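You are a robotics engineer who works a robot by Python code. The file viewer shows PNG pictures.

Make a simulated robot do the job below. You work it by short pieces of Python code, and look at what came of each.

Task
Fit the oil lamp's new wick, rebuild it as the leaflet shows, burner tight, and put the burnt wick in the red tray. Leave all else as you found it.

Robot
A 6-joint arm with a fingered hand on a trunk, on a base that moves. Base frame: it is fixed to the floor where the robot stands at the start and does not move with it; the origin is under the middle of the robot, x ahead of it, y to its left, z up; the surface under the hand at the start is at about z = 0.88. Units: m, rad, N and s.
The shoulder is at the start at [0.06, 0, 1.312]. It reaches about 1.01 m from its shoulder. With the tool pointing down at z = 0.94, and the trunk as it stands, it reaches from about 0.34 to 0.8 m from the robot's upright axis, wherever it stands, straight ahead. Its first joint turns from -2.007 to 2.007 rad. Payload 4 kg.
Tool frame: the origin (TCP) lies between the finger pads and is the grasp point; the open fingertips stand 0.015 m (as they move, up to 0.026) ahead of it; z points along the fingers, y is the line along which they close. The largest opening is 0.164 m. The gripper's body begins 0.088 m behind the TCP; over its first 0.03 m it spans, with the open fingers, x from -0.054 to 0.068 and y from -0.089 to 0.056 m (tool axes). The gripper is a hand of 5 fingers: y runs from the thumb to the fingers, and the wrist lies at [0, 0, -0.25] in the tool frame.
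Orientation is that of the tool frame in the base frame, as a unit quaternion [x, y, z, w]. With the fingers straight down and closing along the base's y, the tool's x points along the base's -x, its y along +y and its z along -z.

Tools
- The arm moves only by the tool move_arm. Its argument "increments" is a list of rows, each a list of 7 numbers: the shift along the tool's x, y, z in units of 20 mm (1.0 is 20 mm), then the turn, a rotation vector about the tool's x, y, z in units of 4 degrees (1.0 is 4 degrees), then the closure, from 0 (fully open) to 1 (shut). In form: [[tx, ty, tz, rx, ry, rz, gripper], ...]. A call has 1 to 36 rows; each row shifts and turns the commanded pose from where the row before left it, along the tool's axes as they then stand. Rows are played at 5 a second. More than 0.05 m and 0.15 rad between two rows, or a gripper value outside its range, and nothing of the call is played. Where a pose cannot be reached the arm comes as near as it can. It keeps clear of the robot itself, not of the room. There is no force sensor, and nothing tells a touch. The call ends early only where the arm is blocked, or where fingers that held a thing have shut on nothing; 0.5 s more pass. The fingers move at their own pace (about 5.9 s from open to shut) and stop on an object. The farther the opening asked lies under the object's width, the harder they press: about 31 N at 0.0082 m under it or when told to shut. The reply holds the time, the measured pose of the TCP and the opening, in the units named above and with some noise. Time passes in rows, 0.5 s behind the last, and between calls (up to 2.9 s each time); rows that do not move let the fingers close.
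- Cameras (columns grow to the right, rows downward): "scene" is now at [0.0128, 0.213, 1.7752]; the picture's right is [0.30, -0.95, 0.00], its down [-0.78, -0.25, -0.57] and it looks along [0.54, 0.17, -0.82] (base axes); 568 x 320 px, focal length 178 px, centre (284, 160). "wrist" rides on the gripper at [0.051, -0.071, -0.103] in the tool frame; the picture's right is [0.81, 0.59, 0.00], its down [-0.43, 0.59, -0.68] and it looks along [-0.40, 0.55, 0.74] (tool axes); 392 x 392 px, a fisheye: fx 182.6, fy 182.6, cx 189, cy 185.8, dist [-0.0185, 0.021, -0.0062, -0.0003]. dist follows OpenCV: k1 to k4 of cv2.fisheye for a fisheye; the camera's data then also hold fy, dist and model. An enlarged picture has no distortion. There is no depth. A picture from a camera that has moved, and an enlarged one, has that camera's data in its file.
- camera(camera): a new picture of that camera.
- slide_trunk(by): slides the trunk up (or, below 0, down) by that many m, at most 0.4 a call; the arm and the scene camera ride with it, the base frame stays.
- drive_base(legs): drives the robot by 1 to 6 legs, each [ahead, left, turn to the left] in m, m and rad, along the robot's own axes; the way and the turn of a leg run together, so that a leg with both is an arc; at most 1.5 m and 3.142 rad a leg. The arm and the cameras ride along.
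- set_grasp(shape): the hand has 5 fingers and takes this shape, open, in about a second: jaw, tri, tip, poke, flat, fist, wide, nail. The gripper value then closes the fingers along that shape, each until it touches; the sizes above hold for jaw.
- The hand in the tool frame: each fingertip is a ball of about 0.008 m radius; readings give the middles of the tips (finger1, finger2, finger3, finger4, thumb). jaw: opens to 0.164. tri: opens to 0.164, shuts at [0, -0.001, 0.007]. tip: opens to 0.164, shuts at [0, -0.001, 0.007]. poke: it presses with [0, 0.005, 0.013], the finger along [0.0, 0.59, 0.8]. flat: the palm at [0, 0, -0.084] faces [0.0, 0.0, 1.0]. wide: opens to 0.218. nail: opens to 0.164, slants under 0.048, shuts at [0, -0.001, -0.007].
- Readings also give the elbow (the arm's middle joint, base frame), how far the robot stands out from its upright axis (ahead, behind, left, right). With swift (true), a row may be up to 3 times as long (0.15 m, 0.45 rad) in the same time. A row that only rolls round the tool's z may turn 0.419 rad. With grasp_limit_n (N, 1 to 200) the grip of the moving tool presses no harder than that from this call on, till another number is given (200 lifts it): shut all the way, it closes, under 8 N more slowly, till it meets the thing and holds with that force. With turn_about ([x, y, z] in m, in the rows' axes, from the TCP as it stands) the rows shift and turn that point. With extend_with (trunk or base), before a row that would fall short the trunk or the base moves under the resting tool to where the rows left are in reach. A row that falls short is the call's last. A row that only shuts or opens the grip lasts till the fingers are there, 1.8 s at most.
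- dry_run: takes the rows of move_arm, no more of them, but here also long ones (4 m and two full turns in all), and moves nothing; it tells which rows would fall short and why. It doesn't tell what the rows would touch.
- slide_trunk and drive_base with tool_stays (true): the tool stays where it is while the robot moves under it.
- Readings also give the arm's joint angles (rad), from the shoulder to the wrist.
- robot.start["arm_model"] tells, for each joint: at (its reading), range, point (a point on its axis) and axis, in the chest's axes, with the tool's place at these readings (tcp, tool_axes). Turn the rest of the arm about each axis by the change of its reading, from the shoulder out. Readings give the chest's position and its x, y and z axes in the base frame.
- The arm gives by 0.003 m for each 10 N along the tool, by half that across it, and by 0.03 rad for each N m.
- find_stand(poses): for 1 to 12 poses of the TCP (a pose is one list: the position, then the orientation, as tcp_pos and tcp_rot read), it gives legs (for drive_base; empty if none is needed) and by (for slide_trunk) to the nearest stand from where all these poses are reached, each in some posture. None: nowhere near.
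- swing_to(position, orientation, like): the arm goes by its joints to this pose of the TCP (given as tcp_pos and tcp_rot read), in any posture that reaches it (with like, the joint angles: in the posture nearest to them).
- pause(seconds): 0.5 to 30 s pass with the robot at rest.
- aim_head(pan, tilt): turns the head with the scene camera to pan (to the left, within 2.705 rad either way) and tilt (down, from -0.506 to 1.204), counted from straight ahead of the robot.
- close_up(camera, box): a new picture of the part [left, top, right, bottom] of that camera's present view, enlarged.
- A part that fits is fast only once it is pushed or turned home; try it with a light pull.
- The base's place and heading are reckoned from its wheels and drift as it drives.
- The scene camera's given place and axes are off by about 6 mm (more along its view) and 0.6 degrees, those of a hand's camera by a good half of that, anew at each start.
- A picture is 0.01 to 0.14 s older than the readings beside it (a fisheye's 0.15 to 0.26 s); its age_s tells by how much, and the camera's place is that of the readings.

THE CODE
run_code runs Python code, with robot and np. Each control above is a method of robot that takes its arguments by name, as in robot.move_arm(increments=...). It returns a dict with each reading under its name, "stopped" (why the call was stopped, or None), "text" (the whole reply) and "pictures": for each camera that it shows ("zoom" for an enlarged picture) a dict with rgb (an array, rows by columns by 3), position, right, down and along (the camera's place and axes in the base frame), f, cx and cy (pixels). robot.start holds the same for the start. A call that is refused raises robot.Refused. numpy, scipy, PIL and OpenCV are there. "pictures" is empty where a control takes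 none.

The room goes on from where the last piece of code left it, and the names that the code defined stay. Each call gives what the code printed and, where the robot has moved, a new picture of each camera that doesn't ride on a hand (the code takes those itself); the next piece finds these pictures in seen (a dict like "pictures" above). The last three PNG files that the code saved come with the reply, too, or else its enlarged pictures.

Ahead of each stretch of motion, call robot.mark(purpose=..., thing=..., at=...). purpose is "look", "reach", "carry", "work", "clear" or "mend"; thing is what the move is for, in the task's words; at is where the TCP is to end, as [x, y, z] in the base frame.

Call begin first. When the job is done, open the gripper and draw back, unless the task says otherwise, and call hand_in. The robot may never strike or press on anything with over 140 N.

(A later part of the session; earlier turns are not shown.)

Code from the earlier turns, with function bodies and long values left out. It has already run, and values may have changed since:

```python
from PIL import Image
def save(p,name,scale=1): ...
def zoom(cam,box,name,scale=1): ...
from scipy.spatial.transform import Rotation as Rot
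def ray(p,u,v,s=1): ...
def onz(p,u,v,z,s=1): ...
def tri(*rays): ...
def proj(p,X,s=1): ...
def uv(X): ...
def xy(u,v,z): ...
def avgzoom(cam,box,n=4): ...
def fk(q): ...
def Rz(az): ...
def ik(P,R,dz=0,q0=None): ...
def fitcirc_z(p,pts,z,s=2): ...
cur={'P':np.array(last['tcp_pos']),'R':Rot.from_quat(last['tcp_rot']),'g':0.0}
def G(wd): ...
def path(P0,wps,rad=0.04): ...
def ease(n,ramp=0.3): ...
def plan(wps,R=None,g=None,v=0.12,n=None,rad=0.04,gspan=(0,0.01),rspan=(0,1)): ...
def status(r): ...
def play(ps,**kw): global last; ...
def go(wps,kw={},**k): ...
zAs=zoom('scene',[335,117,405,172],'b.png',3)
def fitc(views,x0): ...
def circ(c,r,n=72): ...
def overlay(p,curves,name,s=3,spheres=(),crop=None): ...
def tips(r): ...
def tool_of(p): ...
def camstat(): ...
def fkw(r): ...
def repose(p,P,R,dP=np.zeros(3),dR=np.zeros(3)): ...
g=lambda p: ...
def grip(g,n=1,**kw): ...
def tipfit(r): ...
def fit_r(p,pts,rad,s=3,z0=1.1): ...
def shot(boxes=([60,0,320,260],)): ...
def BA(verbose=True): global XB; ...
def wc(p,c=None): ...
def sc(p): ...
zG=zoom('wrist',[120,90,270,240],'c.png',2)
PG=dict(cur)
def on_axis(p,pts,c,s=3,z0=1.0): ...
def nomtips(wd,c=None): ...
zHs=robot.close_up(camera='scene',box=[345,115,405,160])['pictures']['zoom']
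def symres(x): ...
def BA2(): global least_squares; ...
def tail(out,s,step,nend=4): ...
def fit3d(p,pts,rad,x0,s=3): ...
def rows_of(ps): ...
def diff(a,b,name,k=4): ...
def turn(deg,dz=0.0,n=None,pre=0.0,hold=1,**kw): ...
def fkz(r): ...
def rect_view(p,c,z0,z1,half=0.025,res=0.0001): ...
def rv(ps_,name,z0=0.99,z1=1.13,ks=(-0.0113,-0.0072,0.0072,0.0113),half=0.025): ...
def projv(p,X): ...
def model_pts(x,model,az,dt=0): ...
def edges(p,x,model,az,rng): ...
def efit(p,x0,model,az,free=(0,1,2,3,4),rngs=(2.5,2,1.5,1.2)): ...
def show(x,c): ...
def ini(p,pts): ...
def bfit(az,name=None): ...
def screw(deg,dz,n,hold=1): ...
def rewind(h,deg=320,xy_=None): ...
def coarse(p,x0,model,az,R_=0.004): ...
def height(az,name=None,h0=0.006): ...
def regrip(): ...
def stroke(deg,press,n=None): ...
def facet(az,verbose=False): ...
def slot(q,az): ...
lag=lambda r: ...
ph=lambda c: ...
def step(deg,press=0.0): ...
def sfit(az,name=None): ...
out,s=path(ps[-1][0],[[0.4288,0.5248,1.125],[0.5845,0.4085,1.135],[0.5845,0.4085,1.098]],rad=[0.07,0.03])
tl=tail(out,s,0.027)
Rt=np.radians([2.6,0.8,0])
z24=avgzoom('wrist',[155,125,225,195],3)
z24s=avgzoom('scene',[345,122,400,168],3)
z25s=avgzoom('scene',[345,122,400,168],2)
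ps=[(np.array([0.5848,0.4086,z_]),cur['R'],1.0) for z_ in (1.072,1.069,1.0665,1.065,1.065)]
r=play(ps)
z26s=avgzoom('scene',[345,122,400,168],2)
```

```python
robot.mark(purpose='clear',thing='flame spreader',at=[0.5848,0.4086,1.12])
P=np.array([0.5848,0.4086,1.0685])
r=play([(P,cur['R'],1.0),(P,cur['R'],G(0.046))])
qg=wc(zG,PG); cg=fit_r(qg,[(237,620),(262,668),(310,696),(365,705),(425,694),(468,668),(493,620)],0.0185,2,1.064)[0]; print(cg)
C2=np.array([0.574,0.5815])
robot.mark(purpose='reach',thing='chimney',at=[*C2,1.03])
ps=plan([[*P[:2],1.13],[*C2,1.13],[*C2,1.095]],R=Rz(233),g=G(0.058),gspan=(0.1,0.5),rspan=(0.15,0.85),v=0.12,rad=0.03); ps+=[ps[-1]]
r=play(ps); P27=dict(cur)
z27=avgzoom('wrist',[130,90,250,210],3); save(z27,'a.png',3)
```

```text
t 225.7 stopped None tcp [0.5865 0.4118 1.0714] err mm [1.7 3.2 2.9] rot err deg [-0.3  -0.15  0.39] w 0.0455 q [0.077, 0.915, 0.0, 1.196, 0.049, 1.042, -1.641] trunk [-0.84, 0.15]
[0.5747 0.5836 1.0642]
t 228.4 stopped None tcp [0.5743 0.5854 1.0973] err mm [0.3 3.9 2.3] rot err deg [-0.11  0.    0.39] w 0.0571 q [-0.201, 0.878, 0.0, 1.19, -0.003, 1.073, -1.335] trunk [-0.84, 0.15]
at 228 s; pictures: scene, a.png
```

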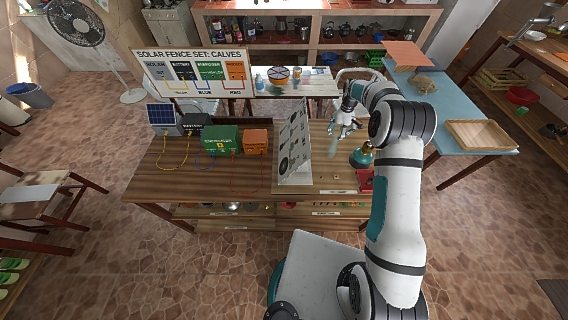

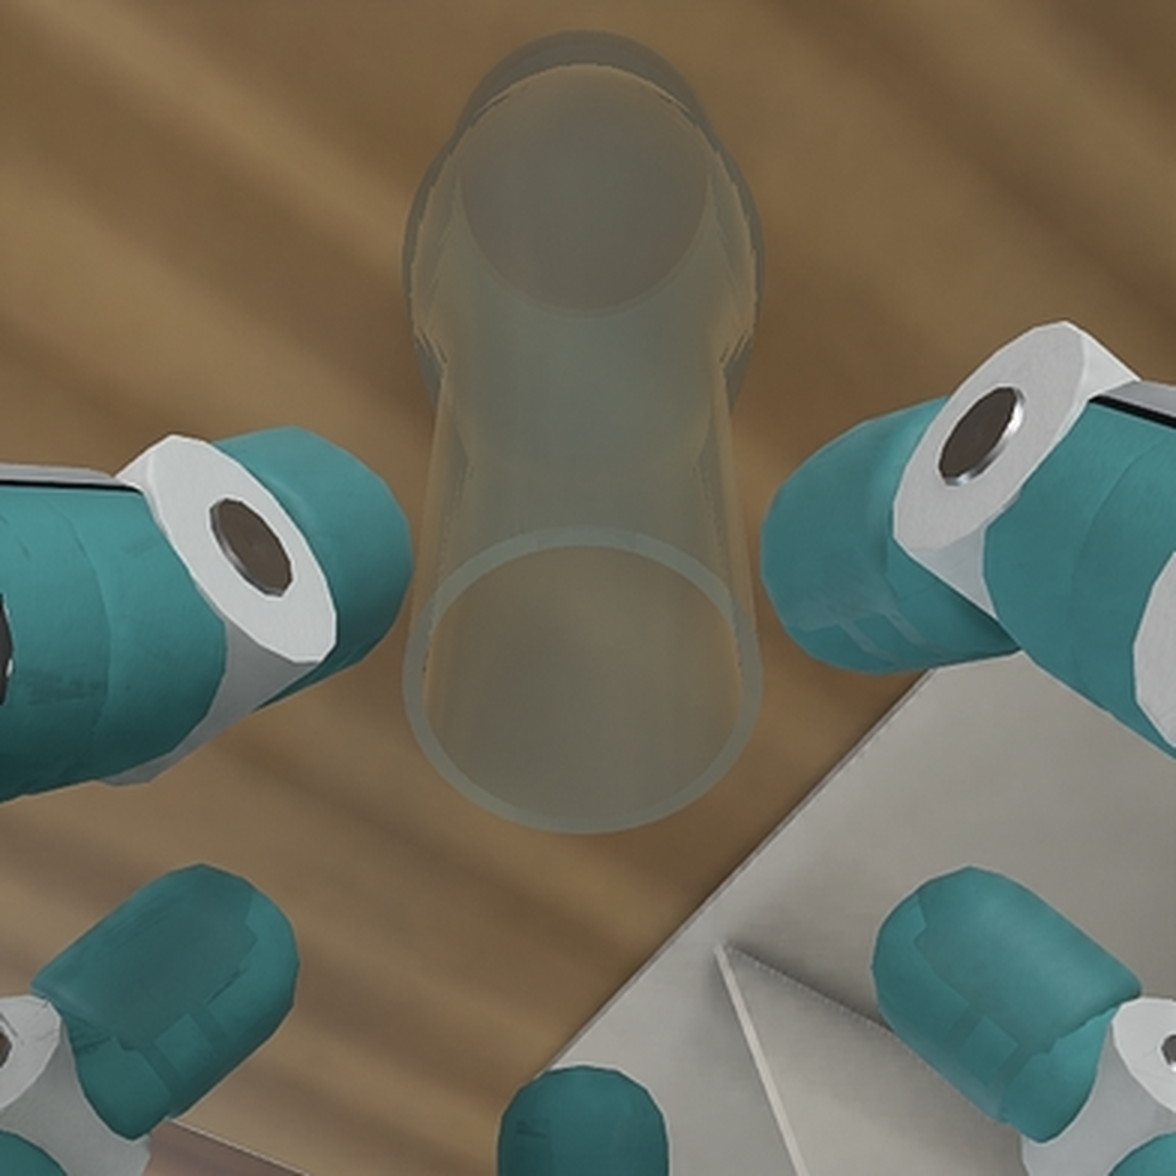

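```python
q=wc(z27)
tp=[(403,688),(583,526),(764,688),(583,835)];bp=[(455,132),(493,69),(583,30),(673,69),(710,132)]
for zz in (1.060,1.062,1.064): print(zz,fitcirc_z(q,tp,zz,3)[0],fitcirc_z(q,bp,zz-0.171,3)[0])
```

```text
1.06 [0.5743 0.5819 0.0189] [0.5745 0.5819 0.0247]
1.062 [0.5735 0.5809 0.0186] [0.5741 0.5814 0.0245]
1.064 [0.5727 0.5798 0.0183] [0.5738 0.5809 0.0244]
at 228 s; pictures: none, as the robot has not moved
```

```python
ps=plan([[0.5737,0.581,1.028]],g=G(0.048),n=8); ps.append(ps[-1]); r=play(ps)
z28=avgzoom('wrist',[115,90,265,240],2); save(z28,'a.png',3)
r=grip(1.0,1,grasp_limit_n=15); tipfit(r)
z29=avgzoom('wrist',[115,90,265,240],2); save(z29,'b.png',3); P29=dict(cur)
```

```text
t 230.2 stopped None tcp [0.5752 0.5829 1.0303] err mm [1.5 1.9 2.3] rot err deg [-0.23  0.12  0.28] w 0.0473 q [-0.199, 0.977, 0.0, 1.19, -0.003, 0.972, -1.337] trunk [-0.84, 0.15]
t 231.7 stopped None tcp [0.5752 0.5829 1.0301] err mm [1.5 1.9 2.1] rot err deg [-0.23  0.12  0.28] w 0.0326 q [-0.199, 0.977, 0.0, 1.19, -0.003, 0.972, -1.337] trunk [-0.84, 0.15]
tip radii [24.3 24.7 24.1 23.4 23.4] z [6.3 6.5 5.7 6.2 6.4] centre(base) mm [-0.5  0.6 -0. ] dia 31.9
at 232 s; pictures: scene, a.png, b.png
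```

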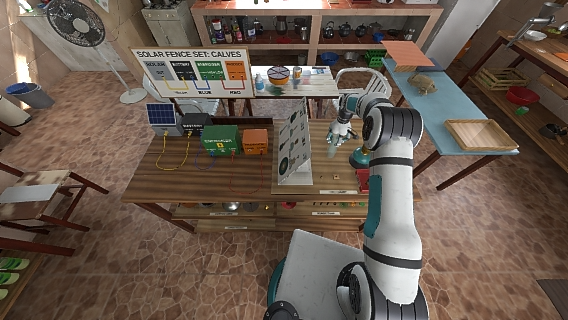

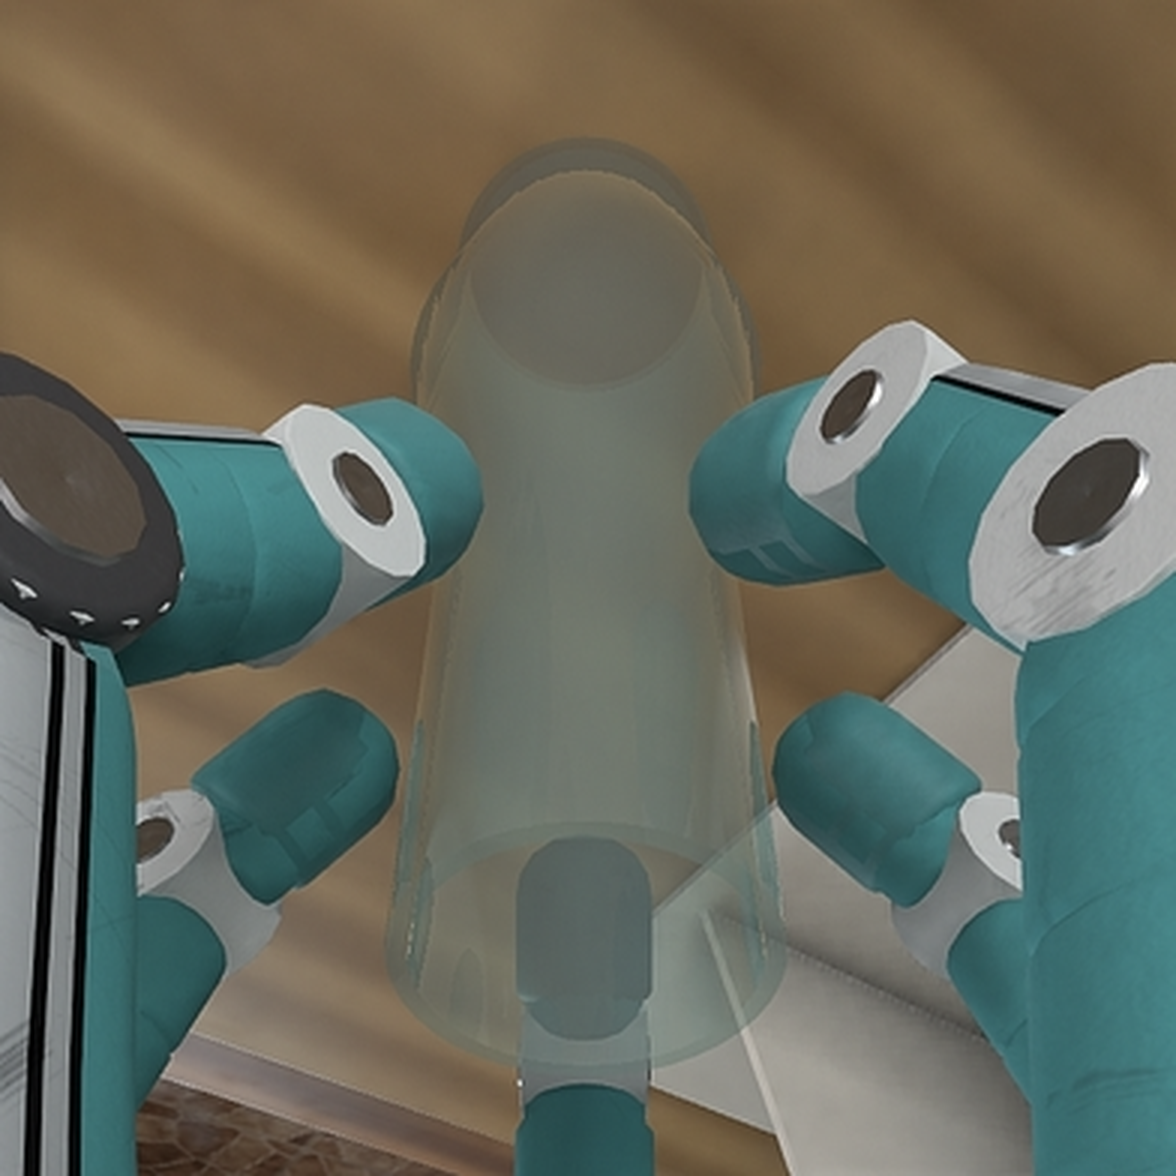

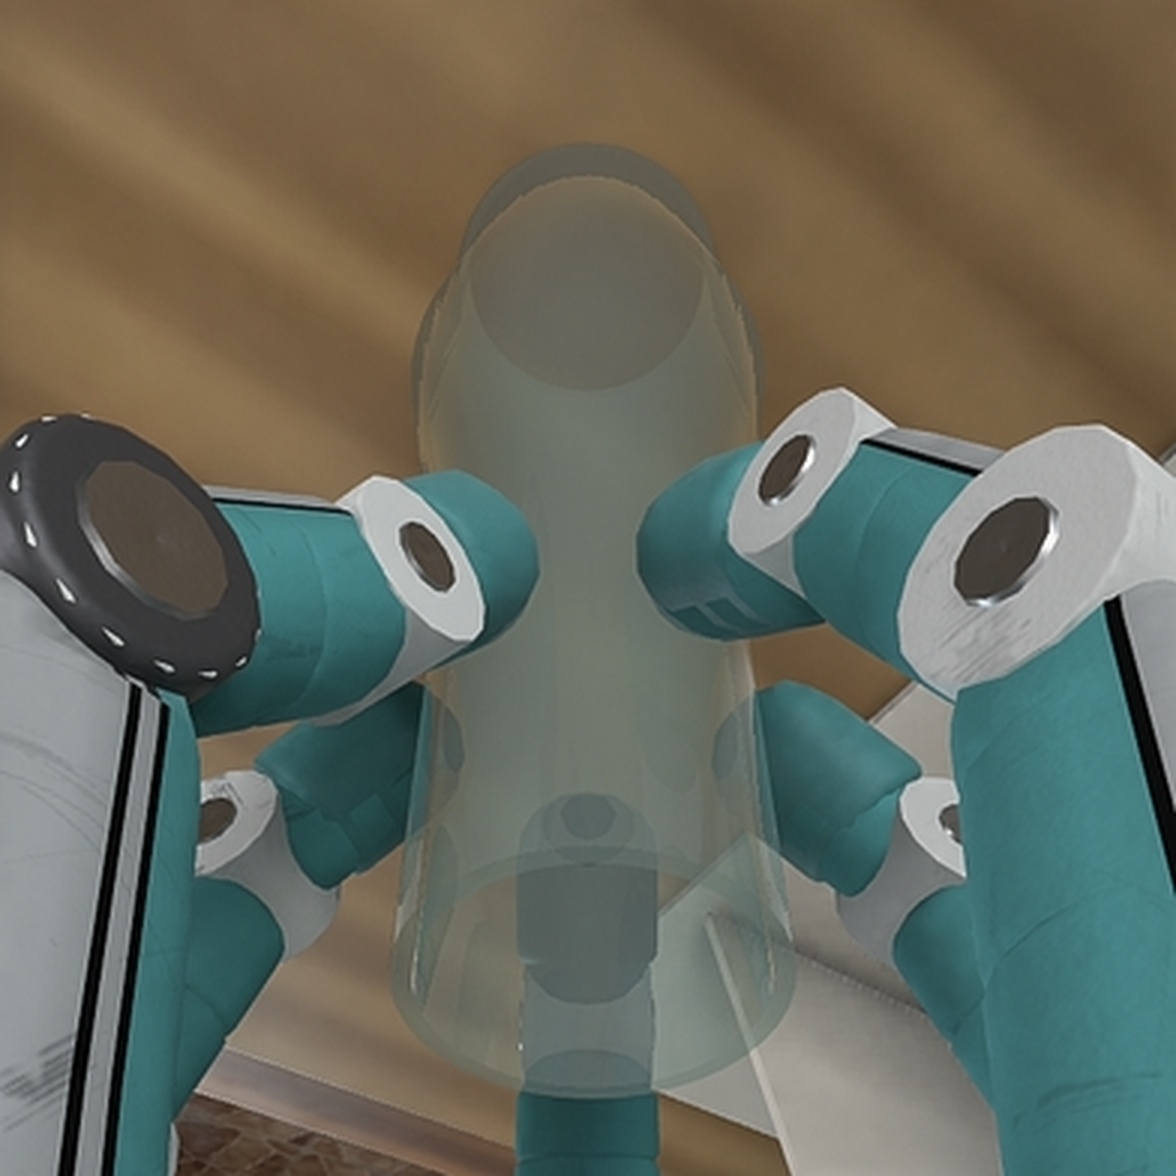

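```python
CT=np.array([0.5845,0.408])
robot.mark(purpose='carry',thing='chimney',at=[*CT,1.164])
ps=plan([[0.5737,0.581,1.24],[*CT,1.243],[*CT,1.218]],v=0.14,rad=[0.085,0.022]); ps+=[ps[-1]]*2
r=play(ps); tipfit(r); P30=dict(cur)
z30=avgzoom('wrist',[140,65,240,165],3); save(z30,'a.png',3); z30b=avgzoom('wrist',[115,90,265,240],2); save(z30b,'c.png',3)
z30s=avgzoom('scene',[345,112,400,163],3); rv([z30s],'b.png',1.0,1.16,ks=(-0.03,-0.0246,0,0.0246,0.03),half=0.04)
```

```text
t 235.1 stopped None tcp [0.5864 0.4114 1.22  ] err mm [1.9 3.4 2. ] rot err deg [-0.23  0.12  0.28] w 0.0326 q [0.059, 0.738, 0.0, 1.112, -0.002, 1.288, -1.597] trunk [-0.84, 0.15]
tip radii [24.  24.7 24.1 22.4 21.8] z [6.5 6.5 5.7 5.5 5.9] centre(base) mm [-0.7  1.3 -0. ] dia 30.9
at 235 s; pictures: scene, a.png, c.png, b.png
```

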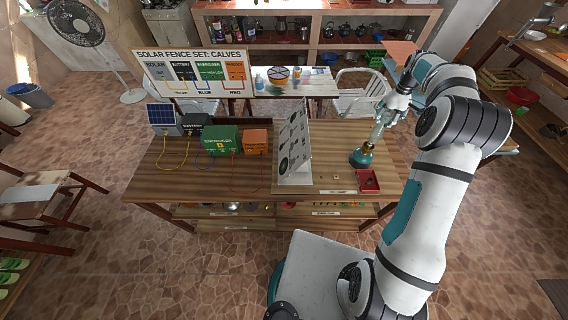

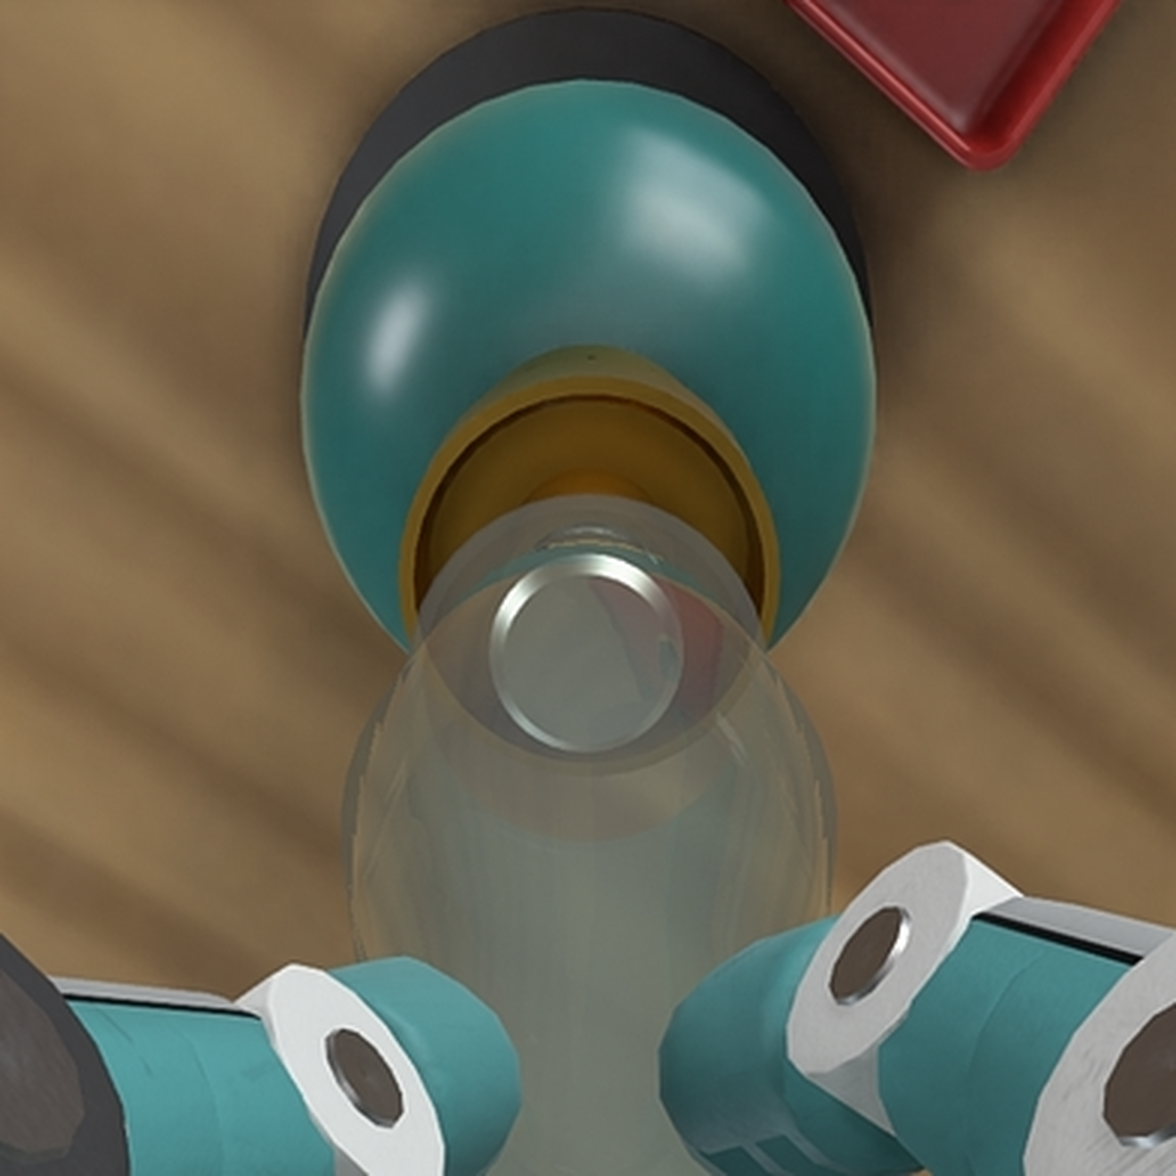

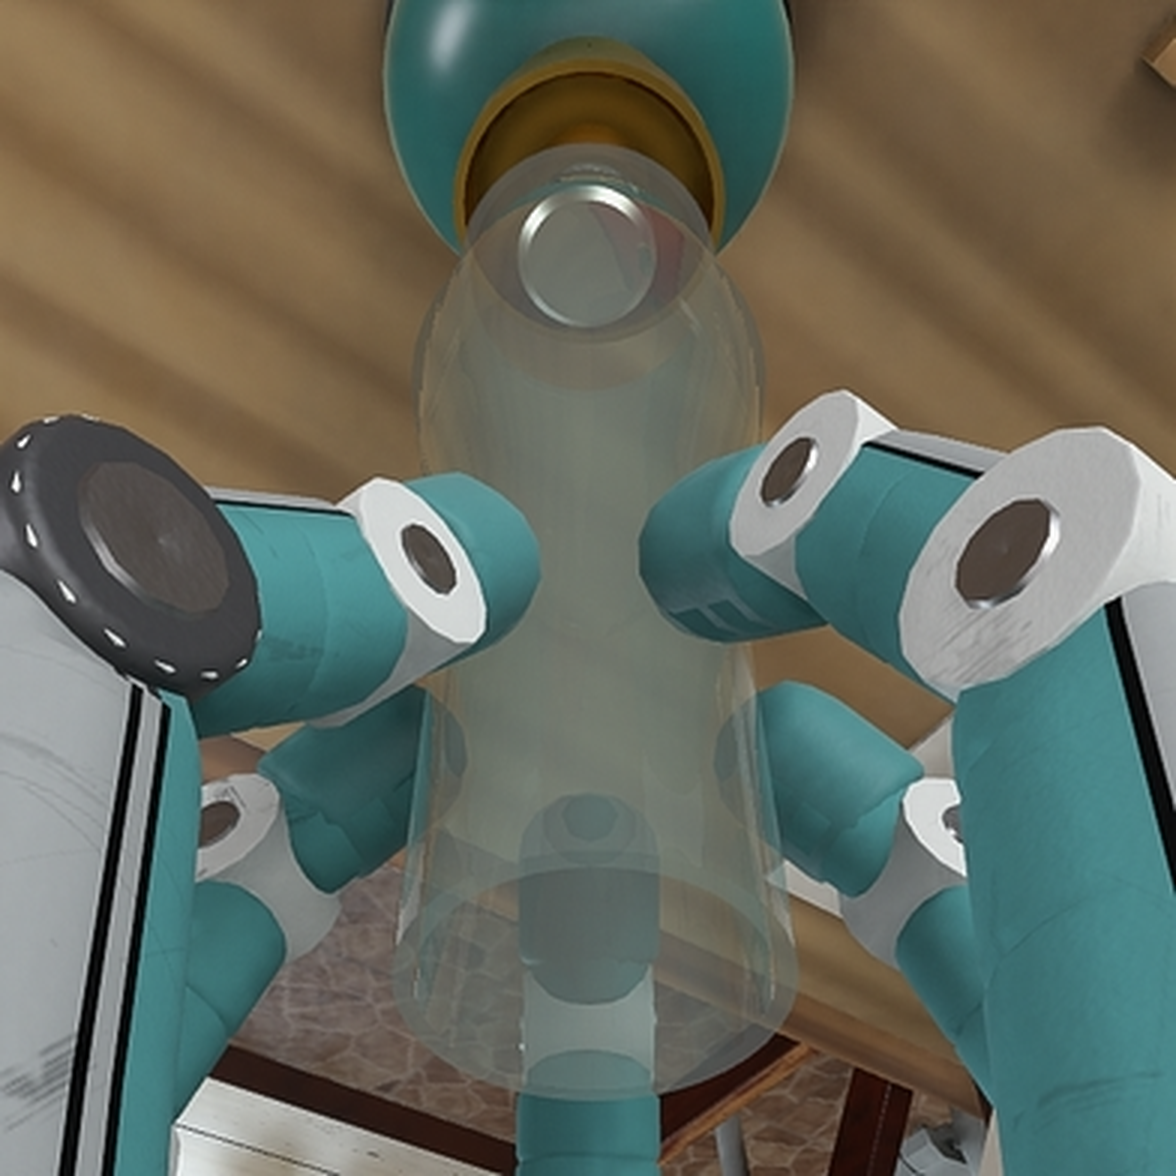

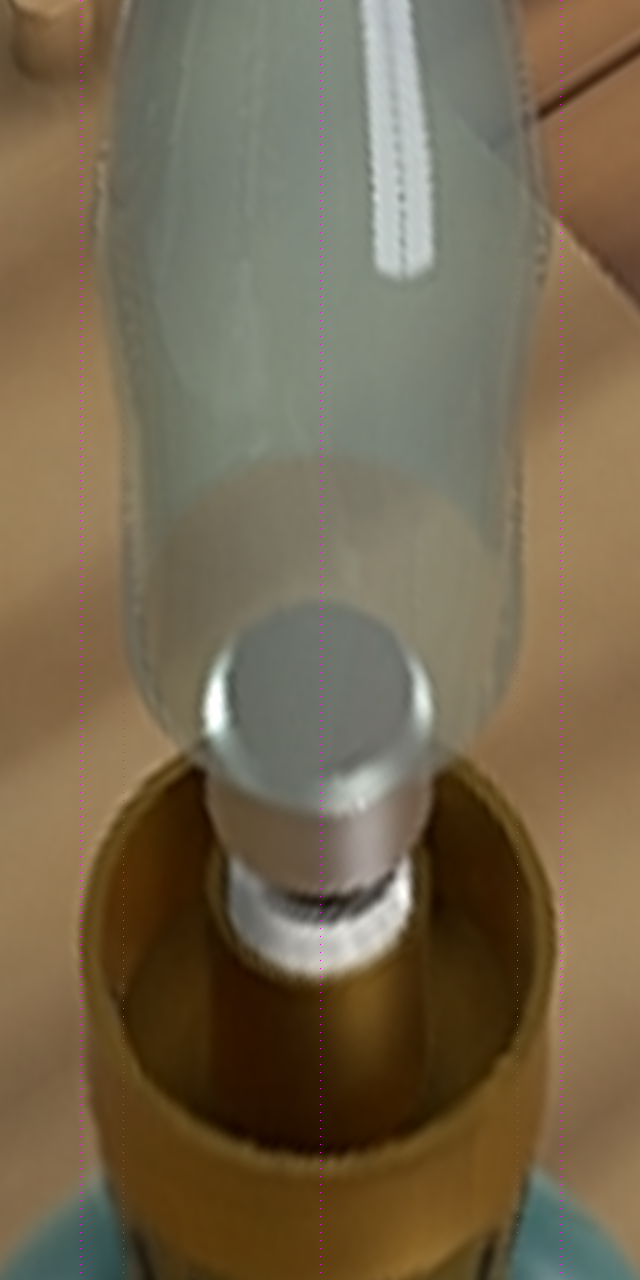

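```python
CT=np.array([0.5846,0.4087])
ps=plan([[*CT,1.212],[*CT,1.171]],n=8,rad=0.004)+[(np.array([*CT,z_]),cur['R'],1.0) for z_ in (1.1685,1.166,1.164,1.164)]
r=play(ps); _=camstat(); tipfit(r)
z31=avgzoom('wrist',[115,90,265,240],2); save(z31,'a.png',3)
z31s=avgzoom('scene',[345,112,400,163],3)
def rv2(ps_,name,z0,z1,half=0.04,res=0.00025):
    ims=[]
    for p_ in ps_:
        im,lat=rect_view(sc(p_),[0.5858,0.4096],z0,z1,half=half,res=res); im[::8,im.shape[1]//2]=(255,0,255); ims.append(im)
    Image.fromarray(np.hstack(ims)).save(name)
rv2([zAs,z31s],'b.png',0.99,1.24,res=0.0002)
```

```text
t 237.7 stopped None tcp [0.5861 0.4102 1.1668] err mm [1.5 1.5 2.8] rot err deg [-0.23  0.12  0.28] w 0.0323 q [0.059, 0.787, 0.0, 1.166, -0.002, 1.185, -1.597] trunk [-0.84, 0.15]
cam-tcp [0.5858 0.4111 1.1674] err mm [1.2 2.4 3.4] rot [-0.2  -0.01  0.24]
tip radii [24.4 24.7 24.1 22.4 21.8] z [7.  6.5 5.7 5.5 5.9] centre(base) mm [-0.8  1.3 -0. ] dia 31.0
at 238 s; pictures: scene, a.png, b.png
```

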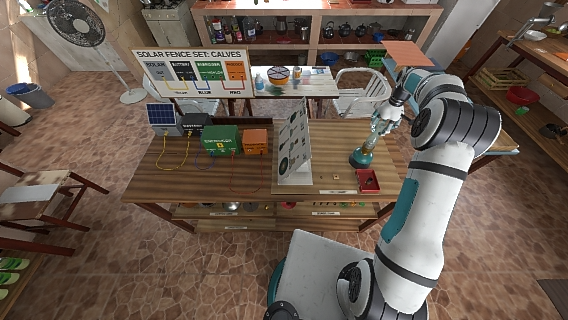

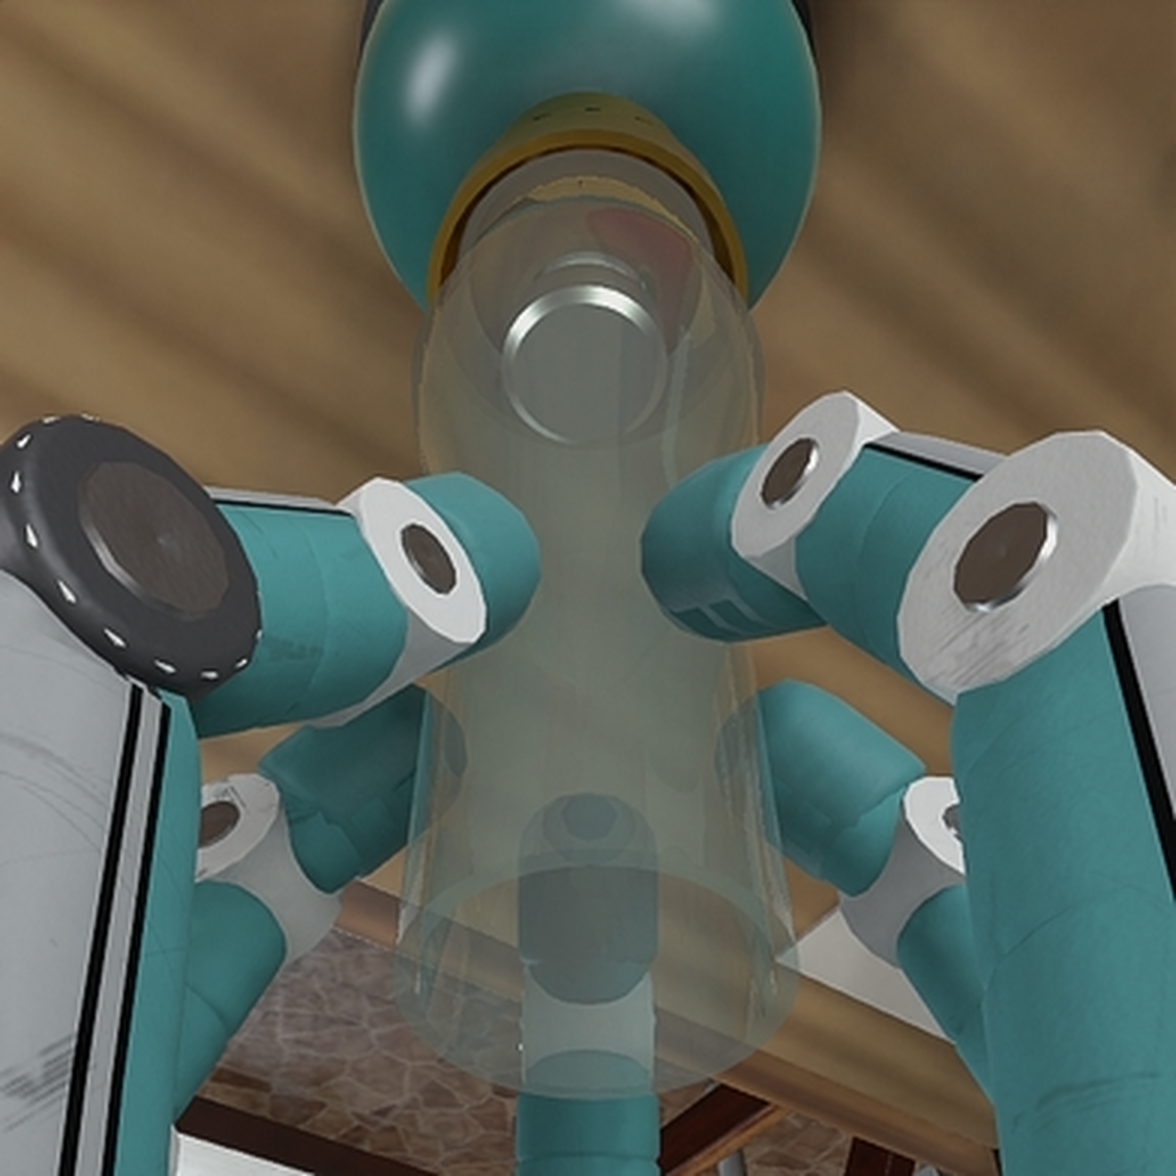

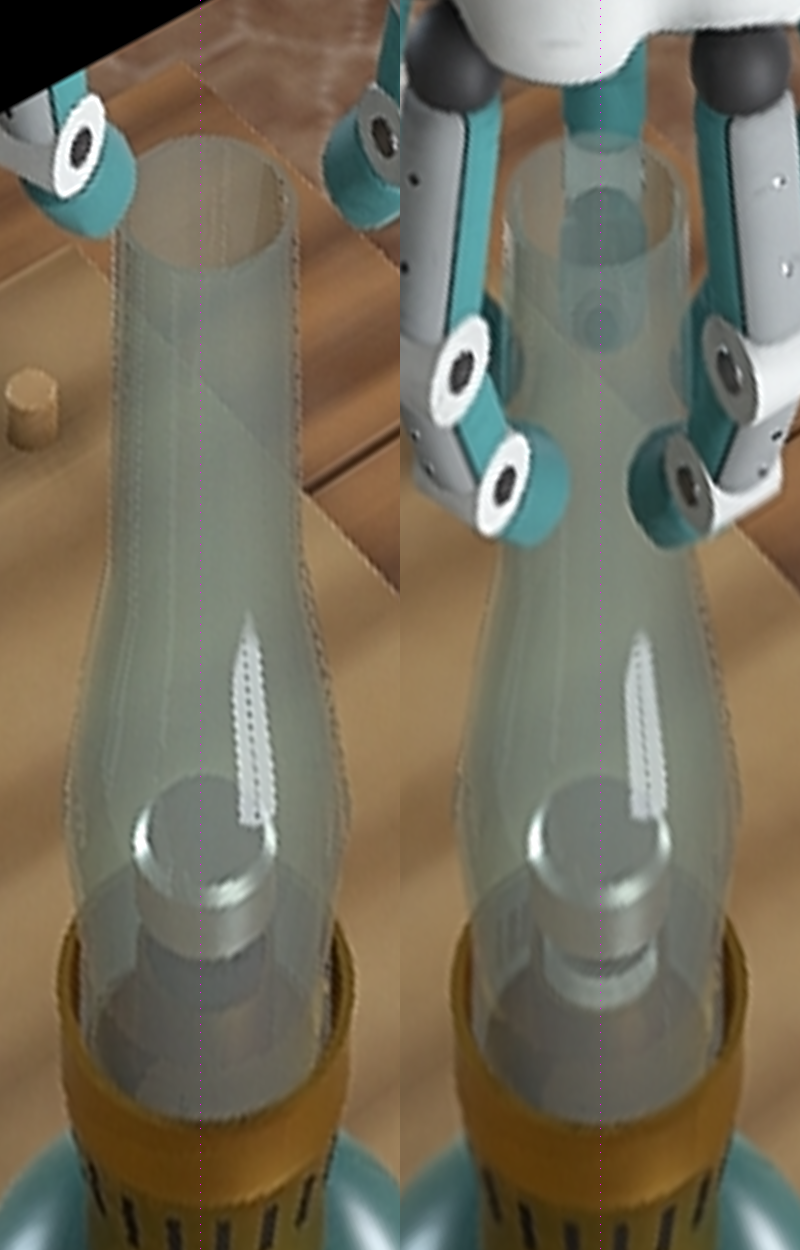

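```python
robot.mark(purpose='work',thing='chimney',at=[*CT,1.163])
r=play([(np.array([*CT,z_]),cur['R'],1.0) for z_ in (1.1625,1.161,1.1595,1.1585,1.1585,1.1585)]); _=camstat(); tipfit(r)
z32=avgzoom('wrist',[115,90,265,240],2); save(z32,'a.png',3)
z32s=avgzoom('scene',[345,112,400,163],3); rv2([zAs,z31s,z32s],'b.png',0.99,1.24,res=0.0002)
```

```text
t 239.0 stopped None tcp [0.5865 0.4094 1.1647] err mm [1.9 0.7 6.2] rot err deg [-0.23 -0.23  0.16] w 0.0323 q [0.059, 0.789, 0.0, 1.169, -0.002, 1.178, -1.595] trunk [-0.84, 0.15]
cam-tcp [0.5857 0.4109 1.1657] err mm [1.1 2.2 7.2] rot [-0.12 -0.29  0.29]
tip radii [24.1 24.7 24.1 22.4 21.8] z [5.5 6.5 5.7 5.5 5.9] centre(base) mm [-0.7  1.3 -0. ] dia 30.9
at 239 s; pictures: scene, a.png, b.png
```

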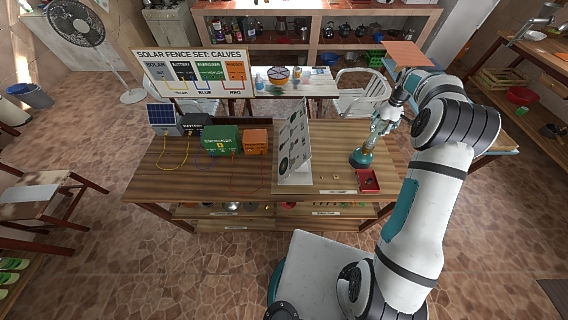

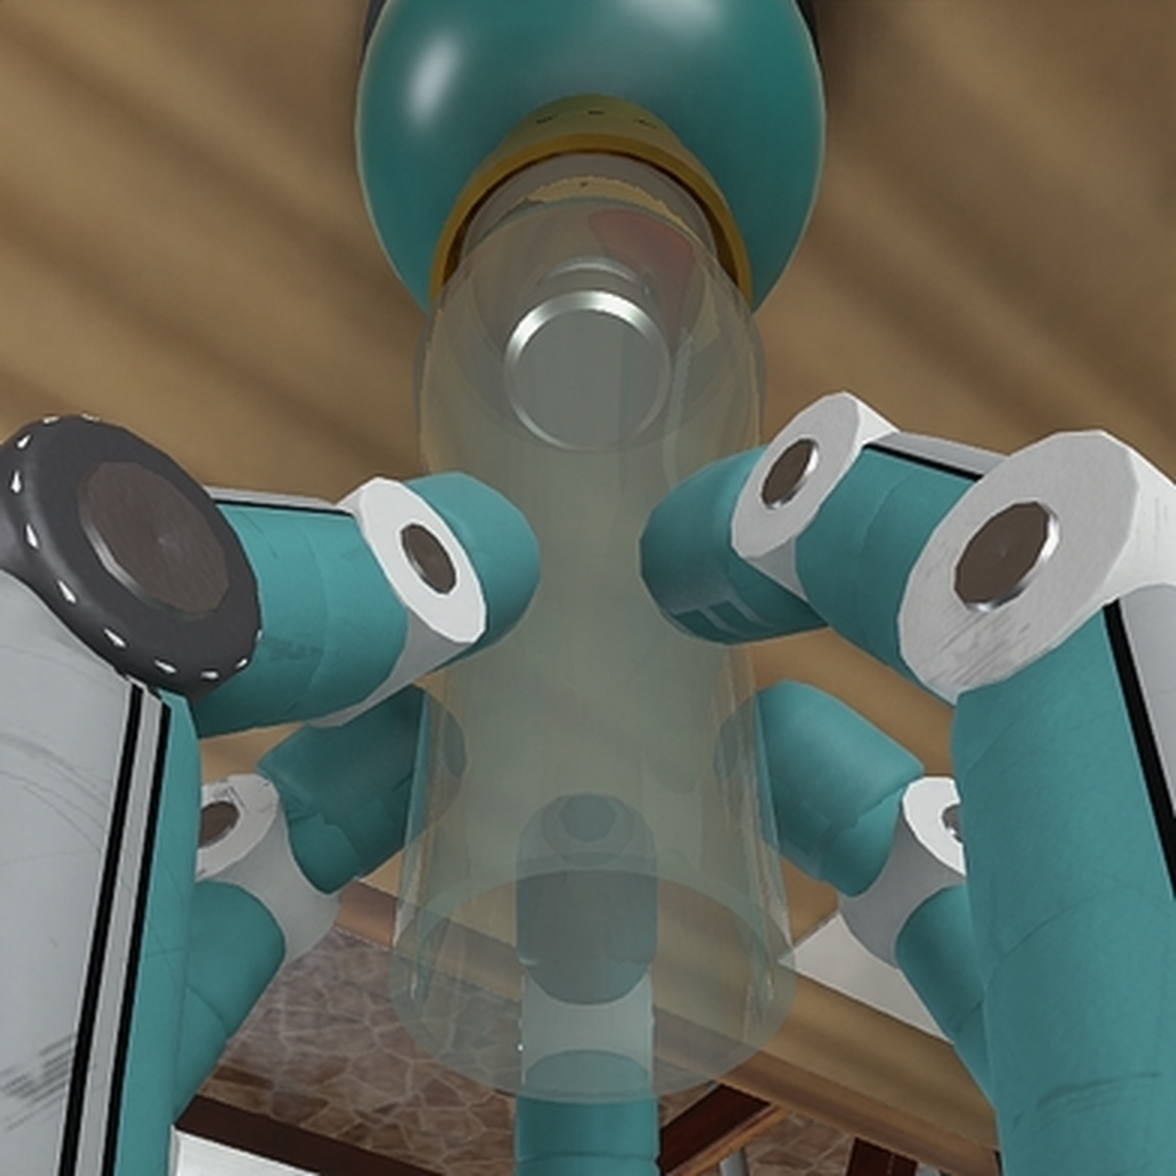

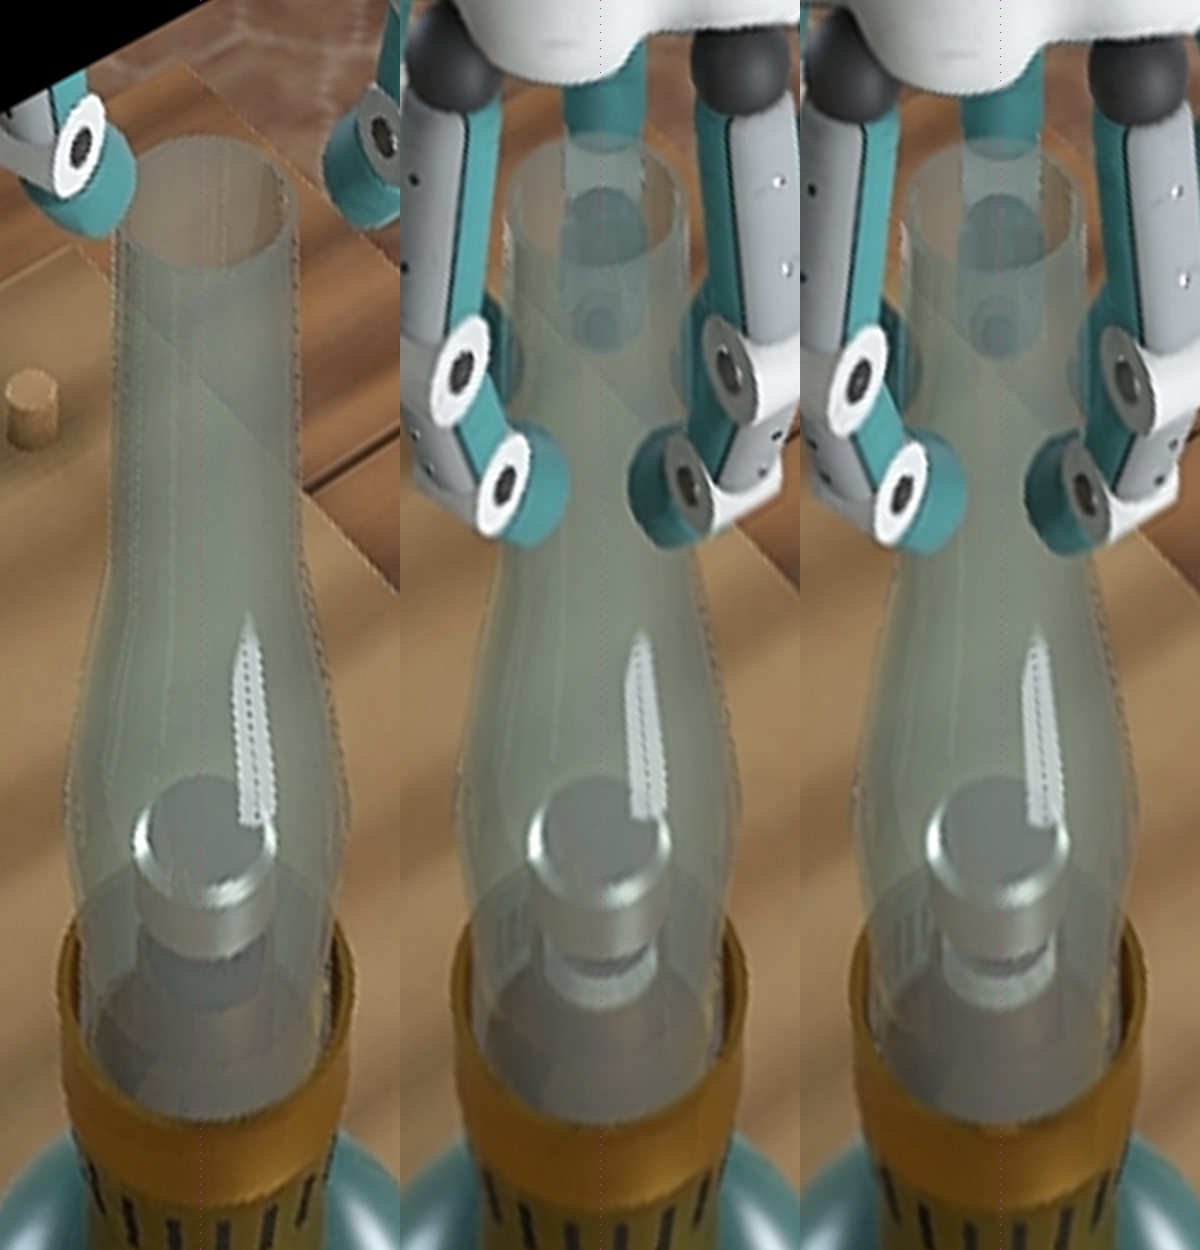

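```python
r=play([(np.array([*CT,z_]),cur['R'],1.0) for z_ in (1.161,1.1635,1.1652,1.1652,1.1652)]); _=camstat()
z33s=avgzoom('scene',[345,112,400,163],3); rv2([zAs,z32s,z33s],'b.png',0.99,1.24,res=0.0002)
```

```text
t 240.1 stopped None tcp [0.5836 0.4117 1.1651] err mm [-1.   3.  -0.1] rot err deg [-0.11  0.    0.28] w 0.0326 q [0.059, 0.784, 0.0, 1.173, -0.002, 1.183, -1.595] trunk [-0.84, 0.15]
cam-tcp [0.5852 0.4112 1.1675] err mm [0.6 2.5 2.3] rot [-0.1  -0.05  0.18]
at 240 s; pictures: scene, b.png
```

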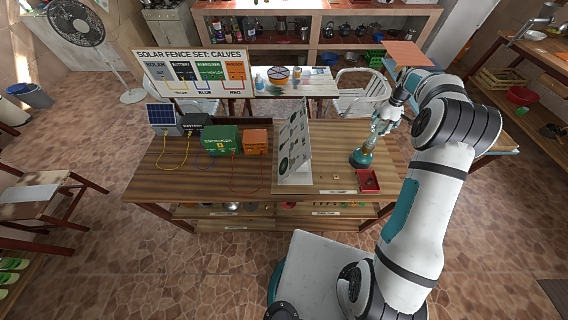

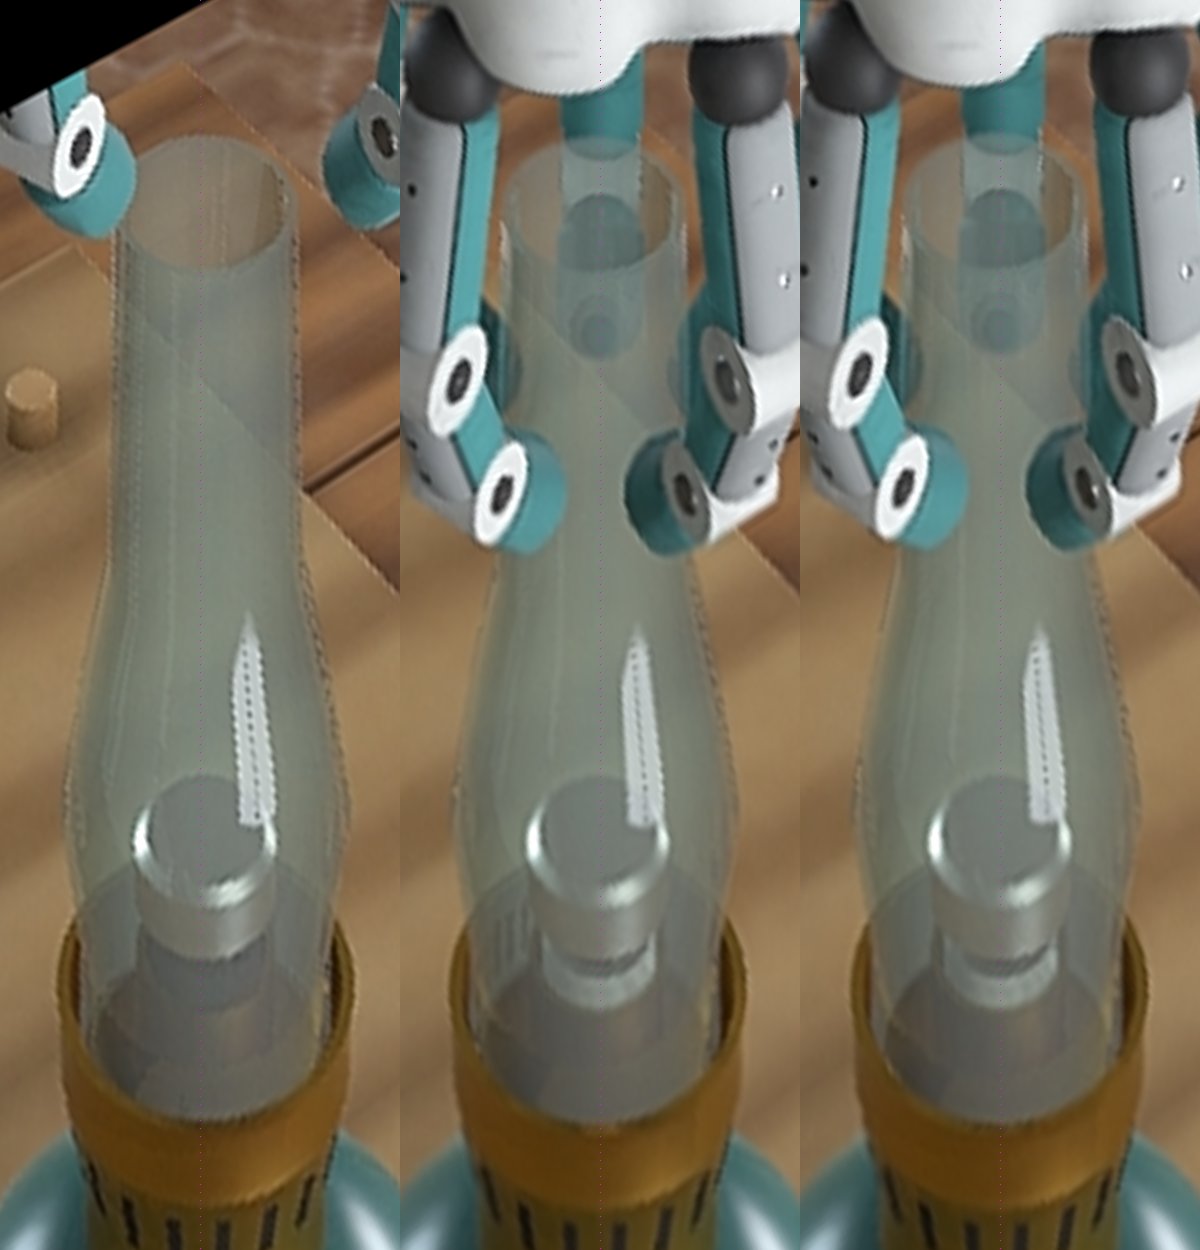

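```python
print(cur)
new=avgzoom('scene',[345,112,400,163],3)
rv2([zAs,new],'b.png',0.99,1.24,res=0.0002)
r=robot.camera(camera='wrist')
print(r['text'])
save(r['pictures']['wrist'],'w.png',2)
r=robot.camera(camera='scene')
save(r['pictures']['scene'],'s.png',2)
```

```text
{'P': array([0.5846, 0.4087, 1.1652]), 'R': Rotation.from_matrix(array([[-0.9997,  0.0229,  0.    ],
                            [ 0.0229,  0.9997, -0.    ],
                            [-0.    , -0.    , -1.    ]])), 'g': 1.0}
taken
at 240 s; pictures: b.png, w.png, s.png
```

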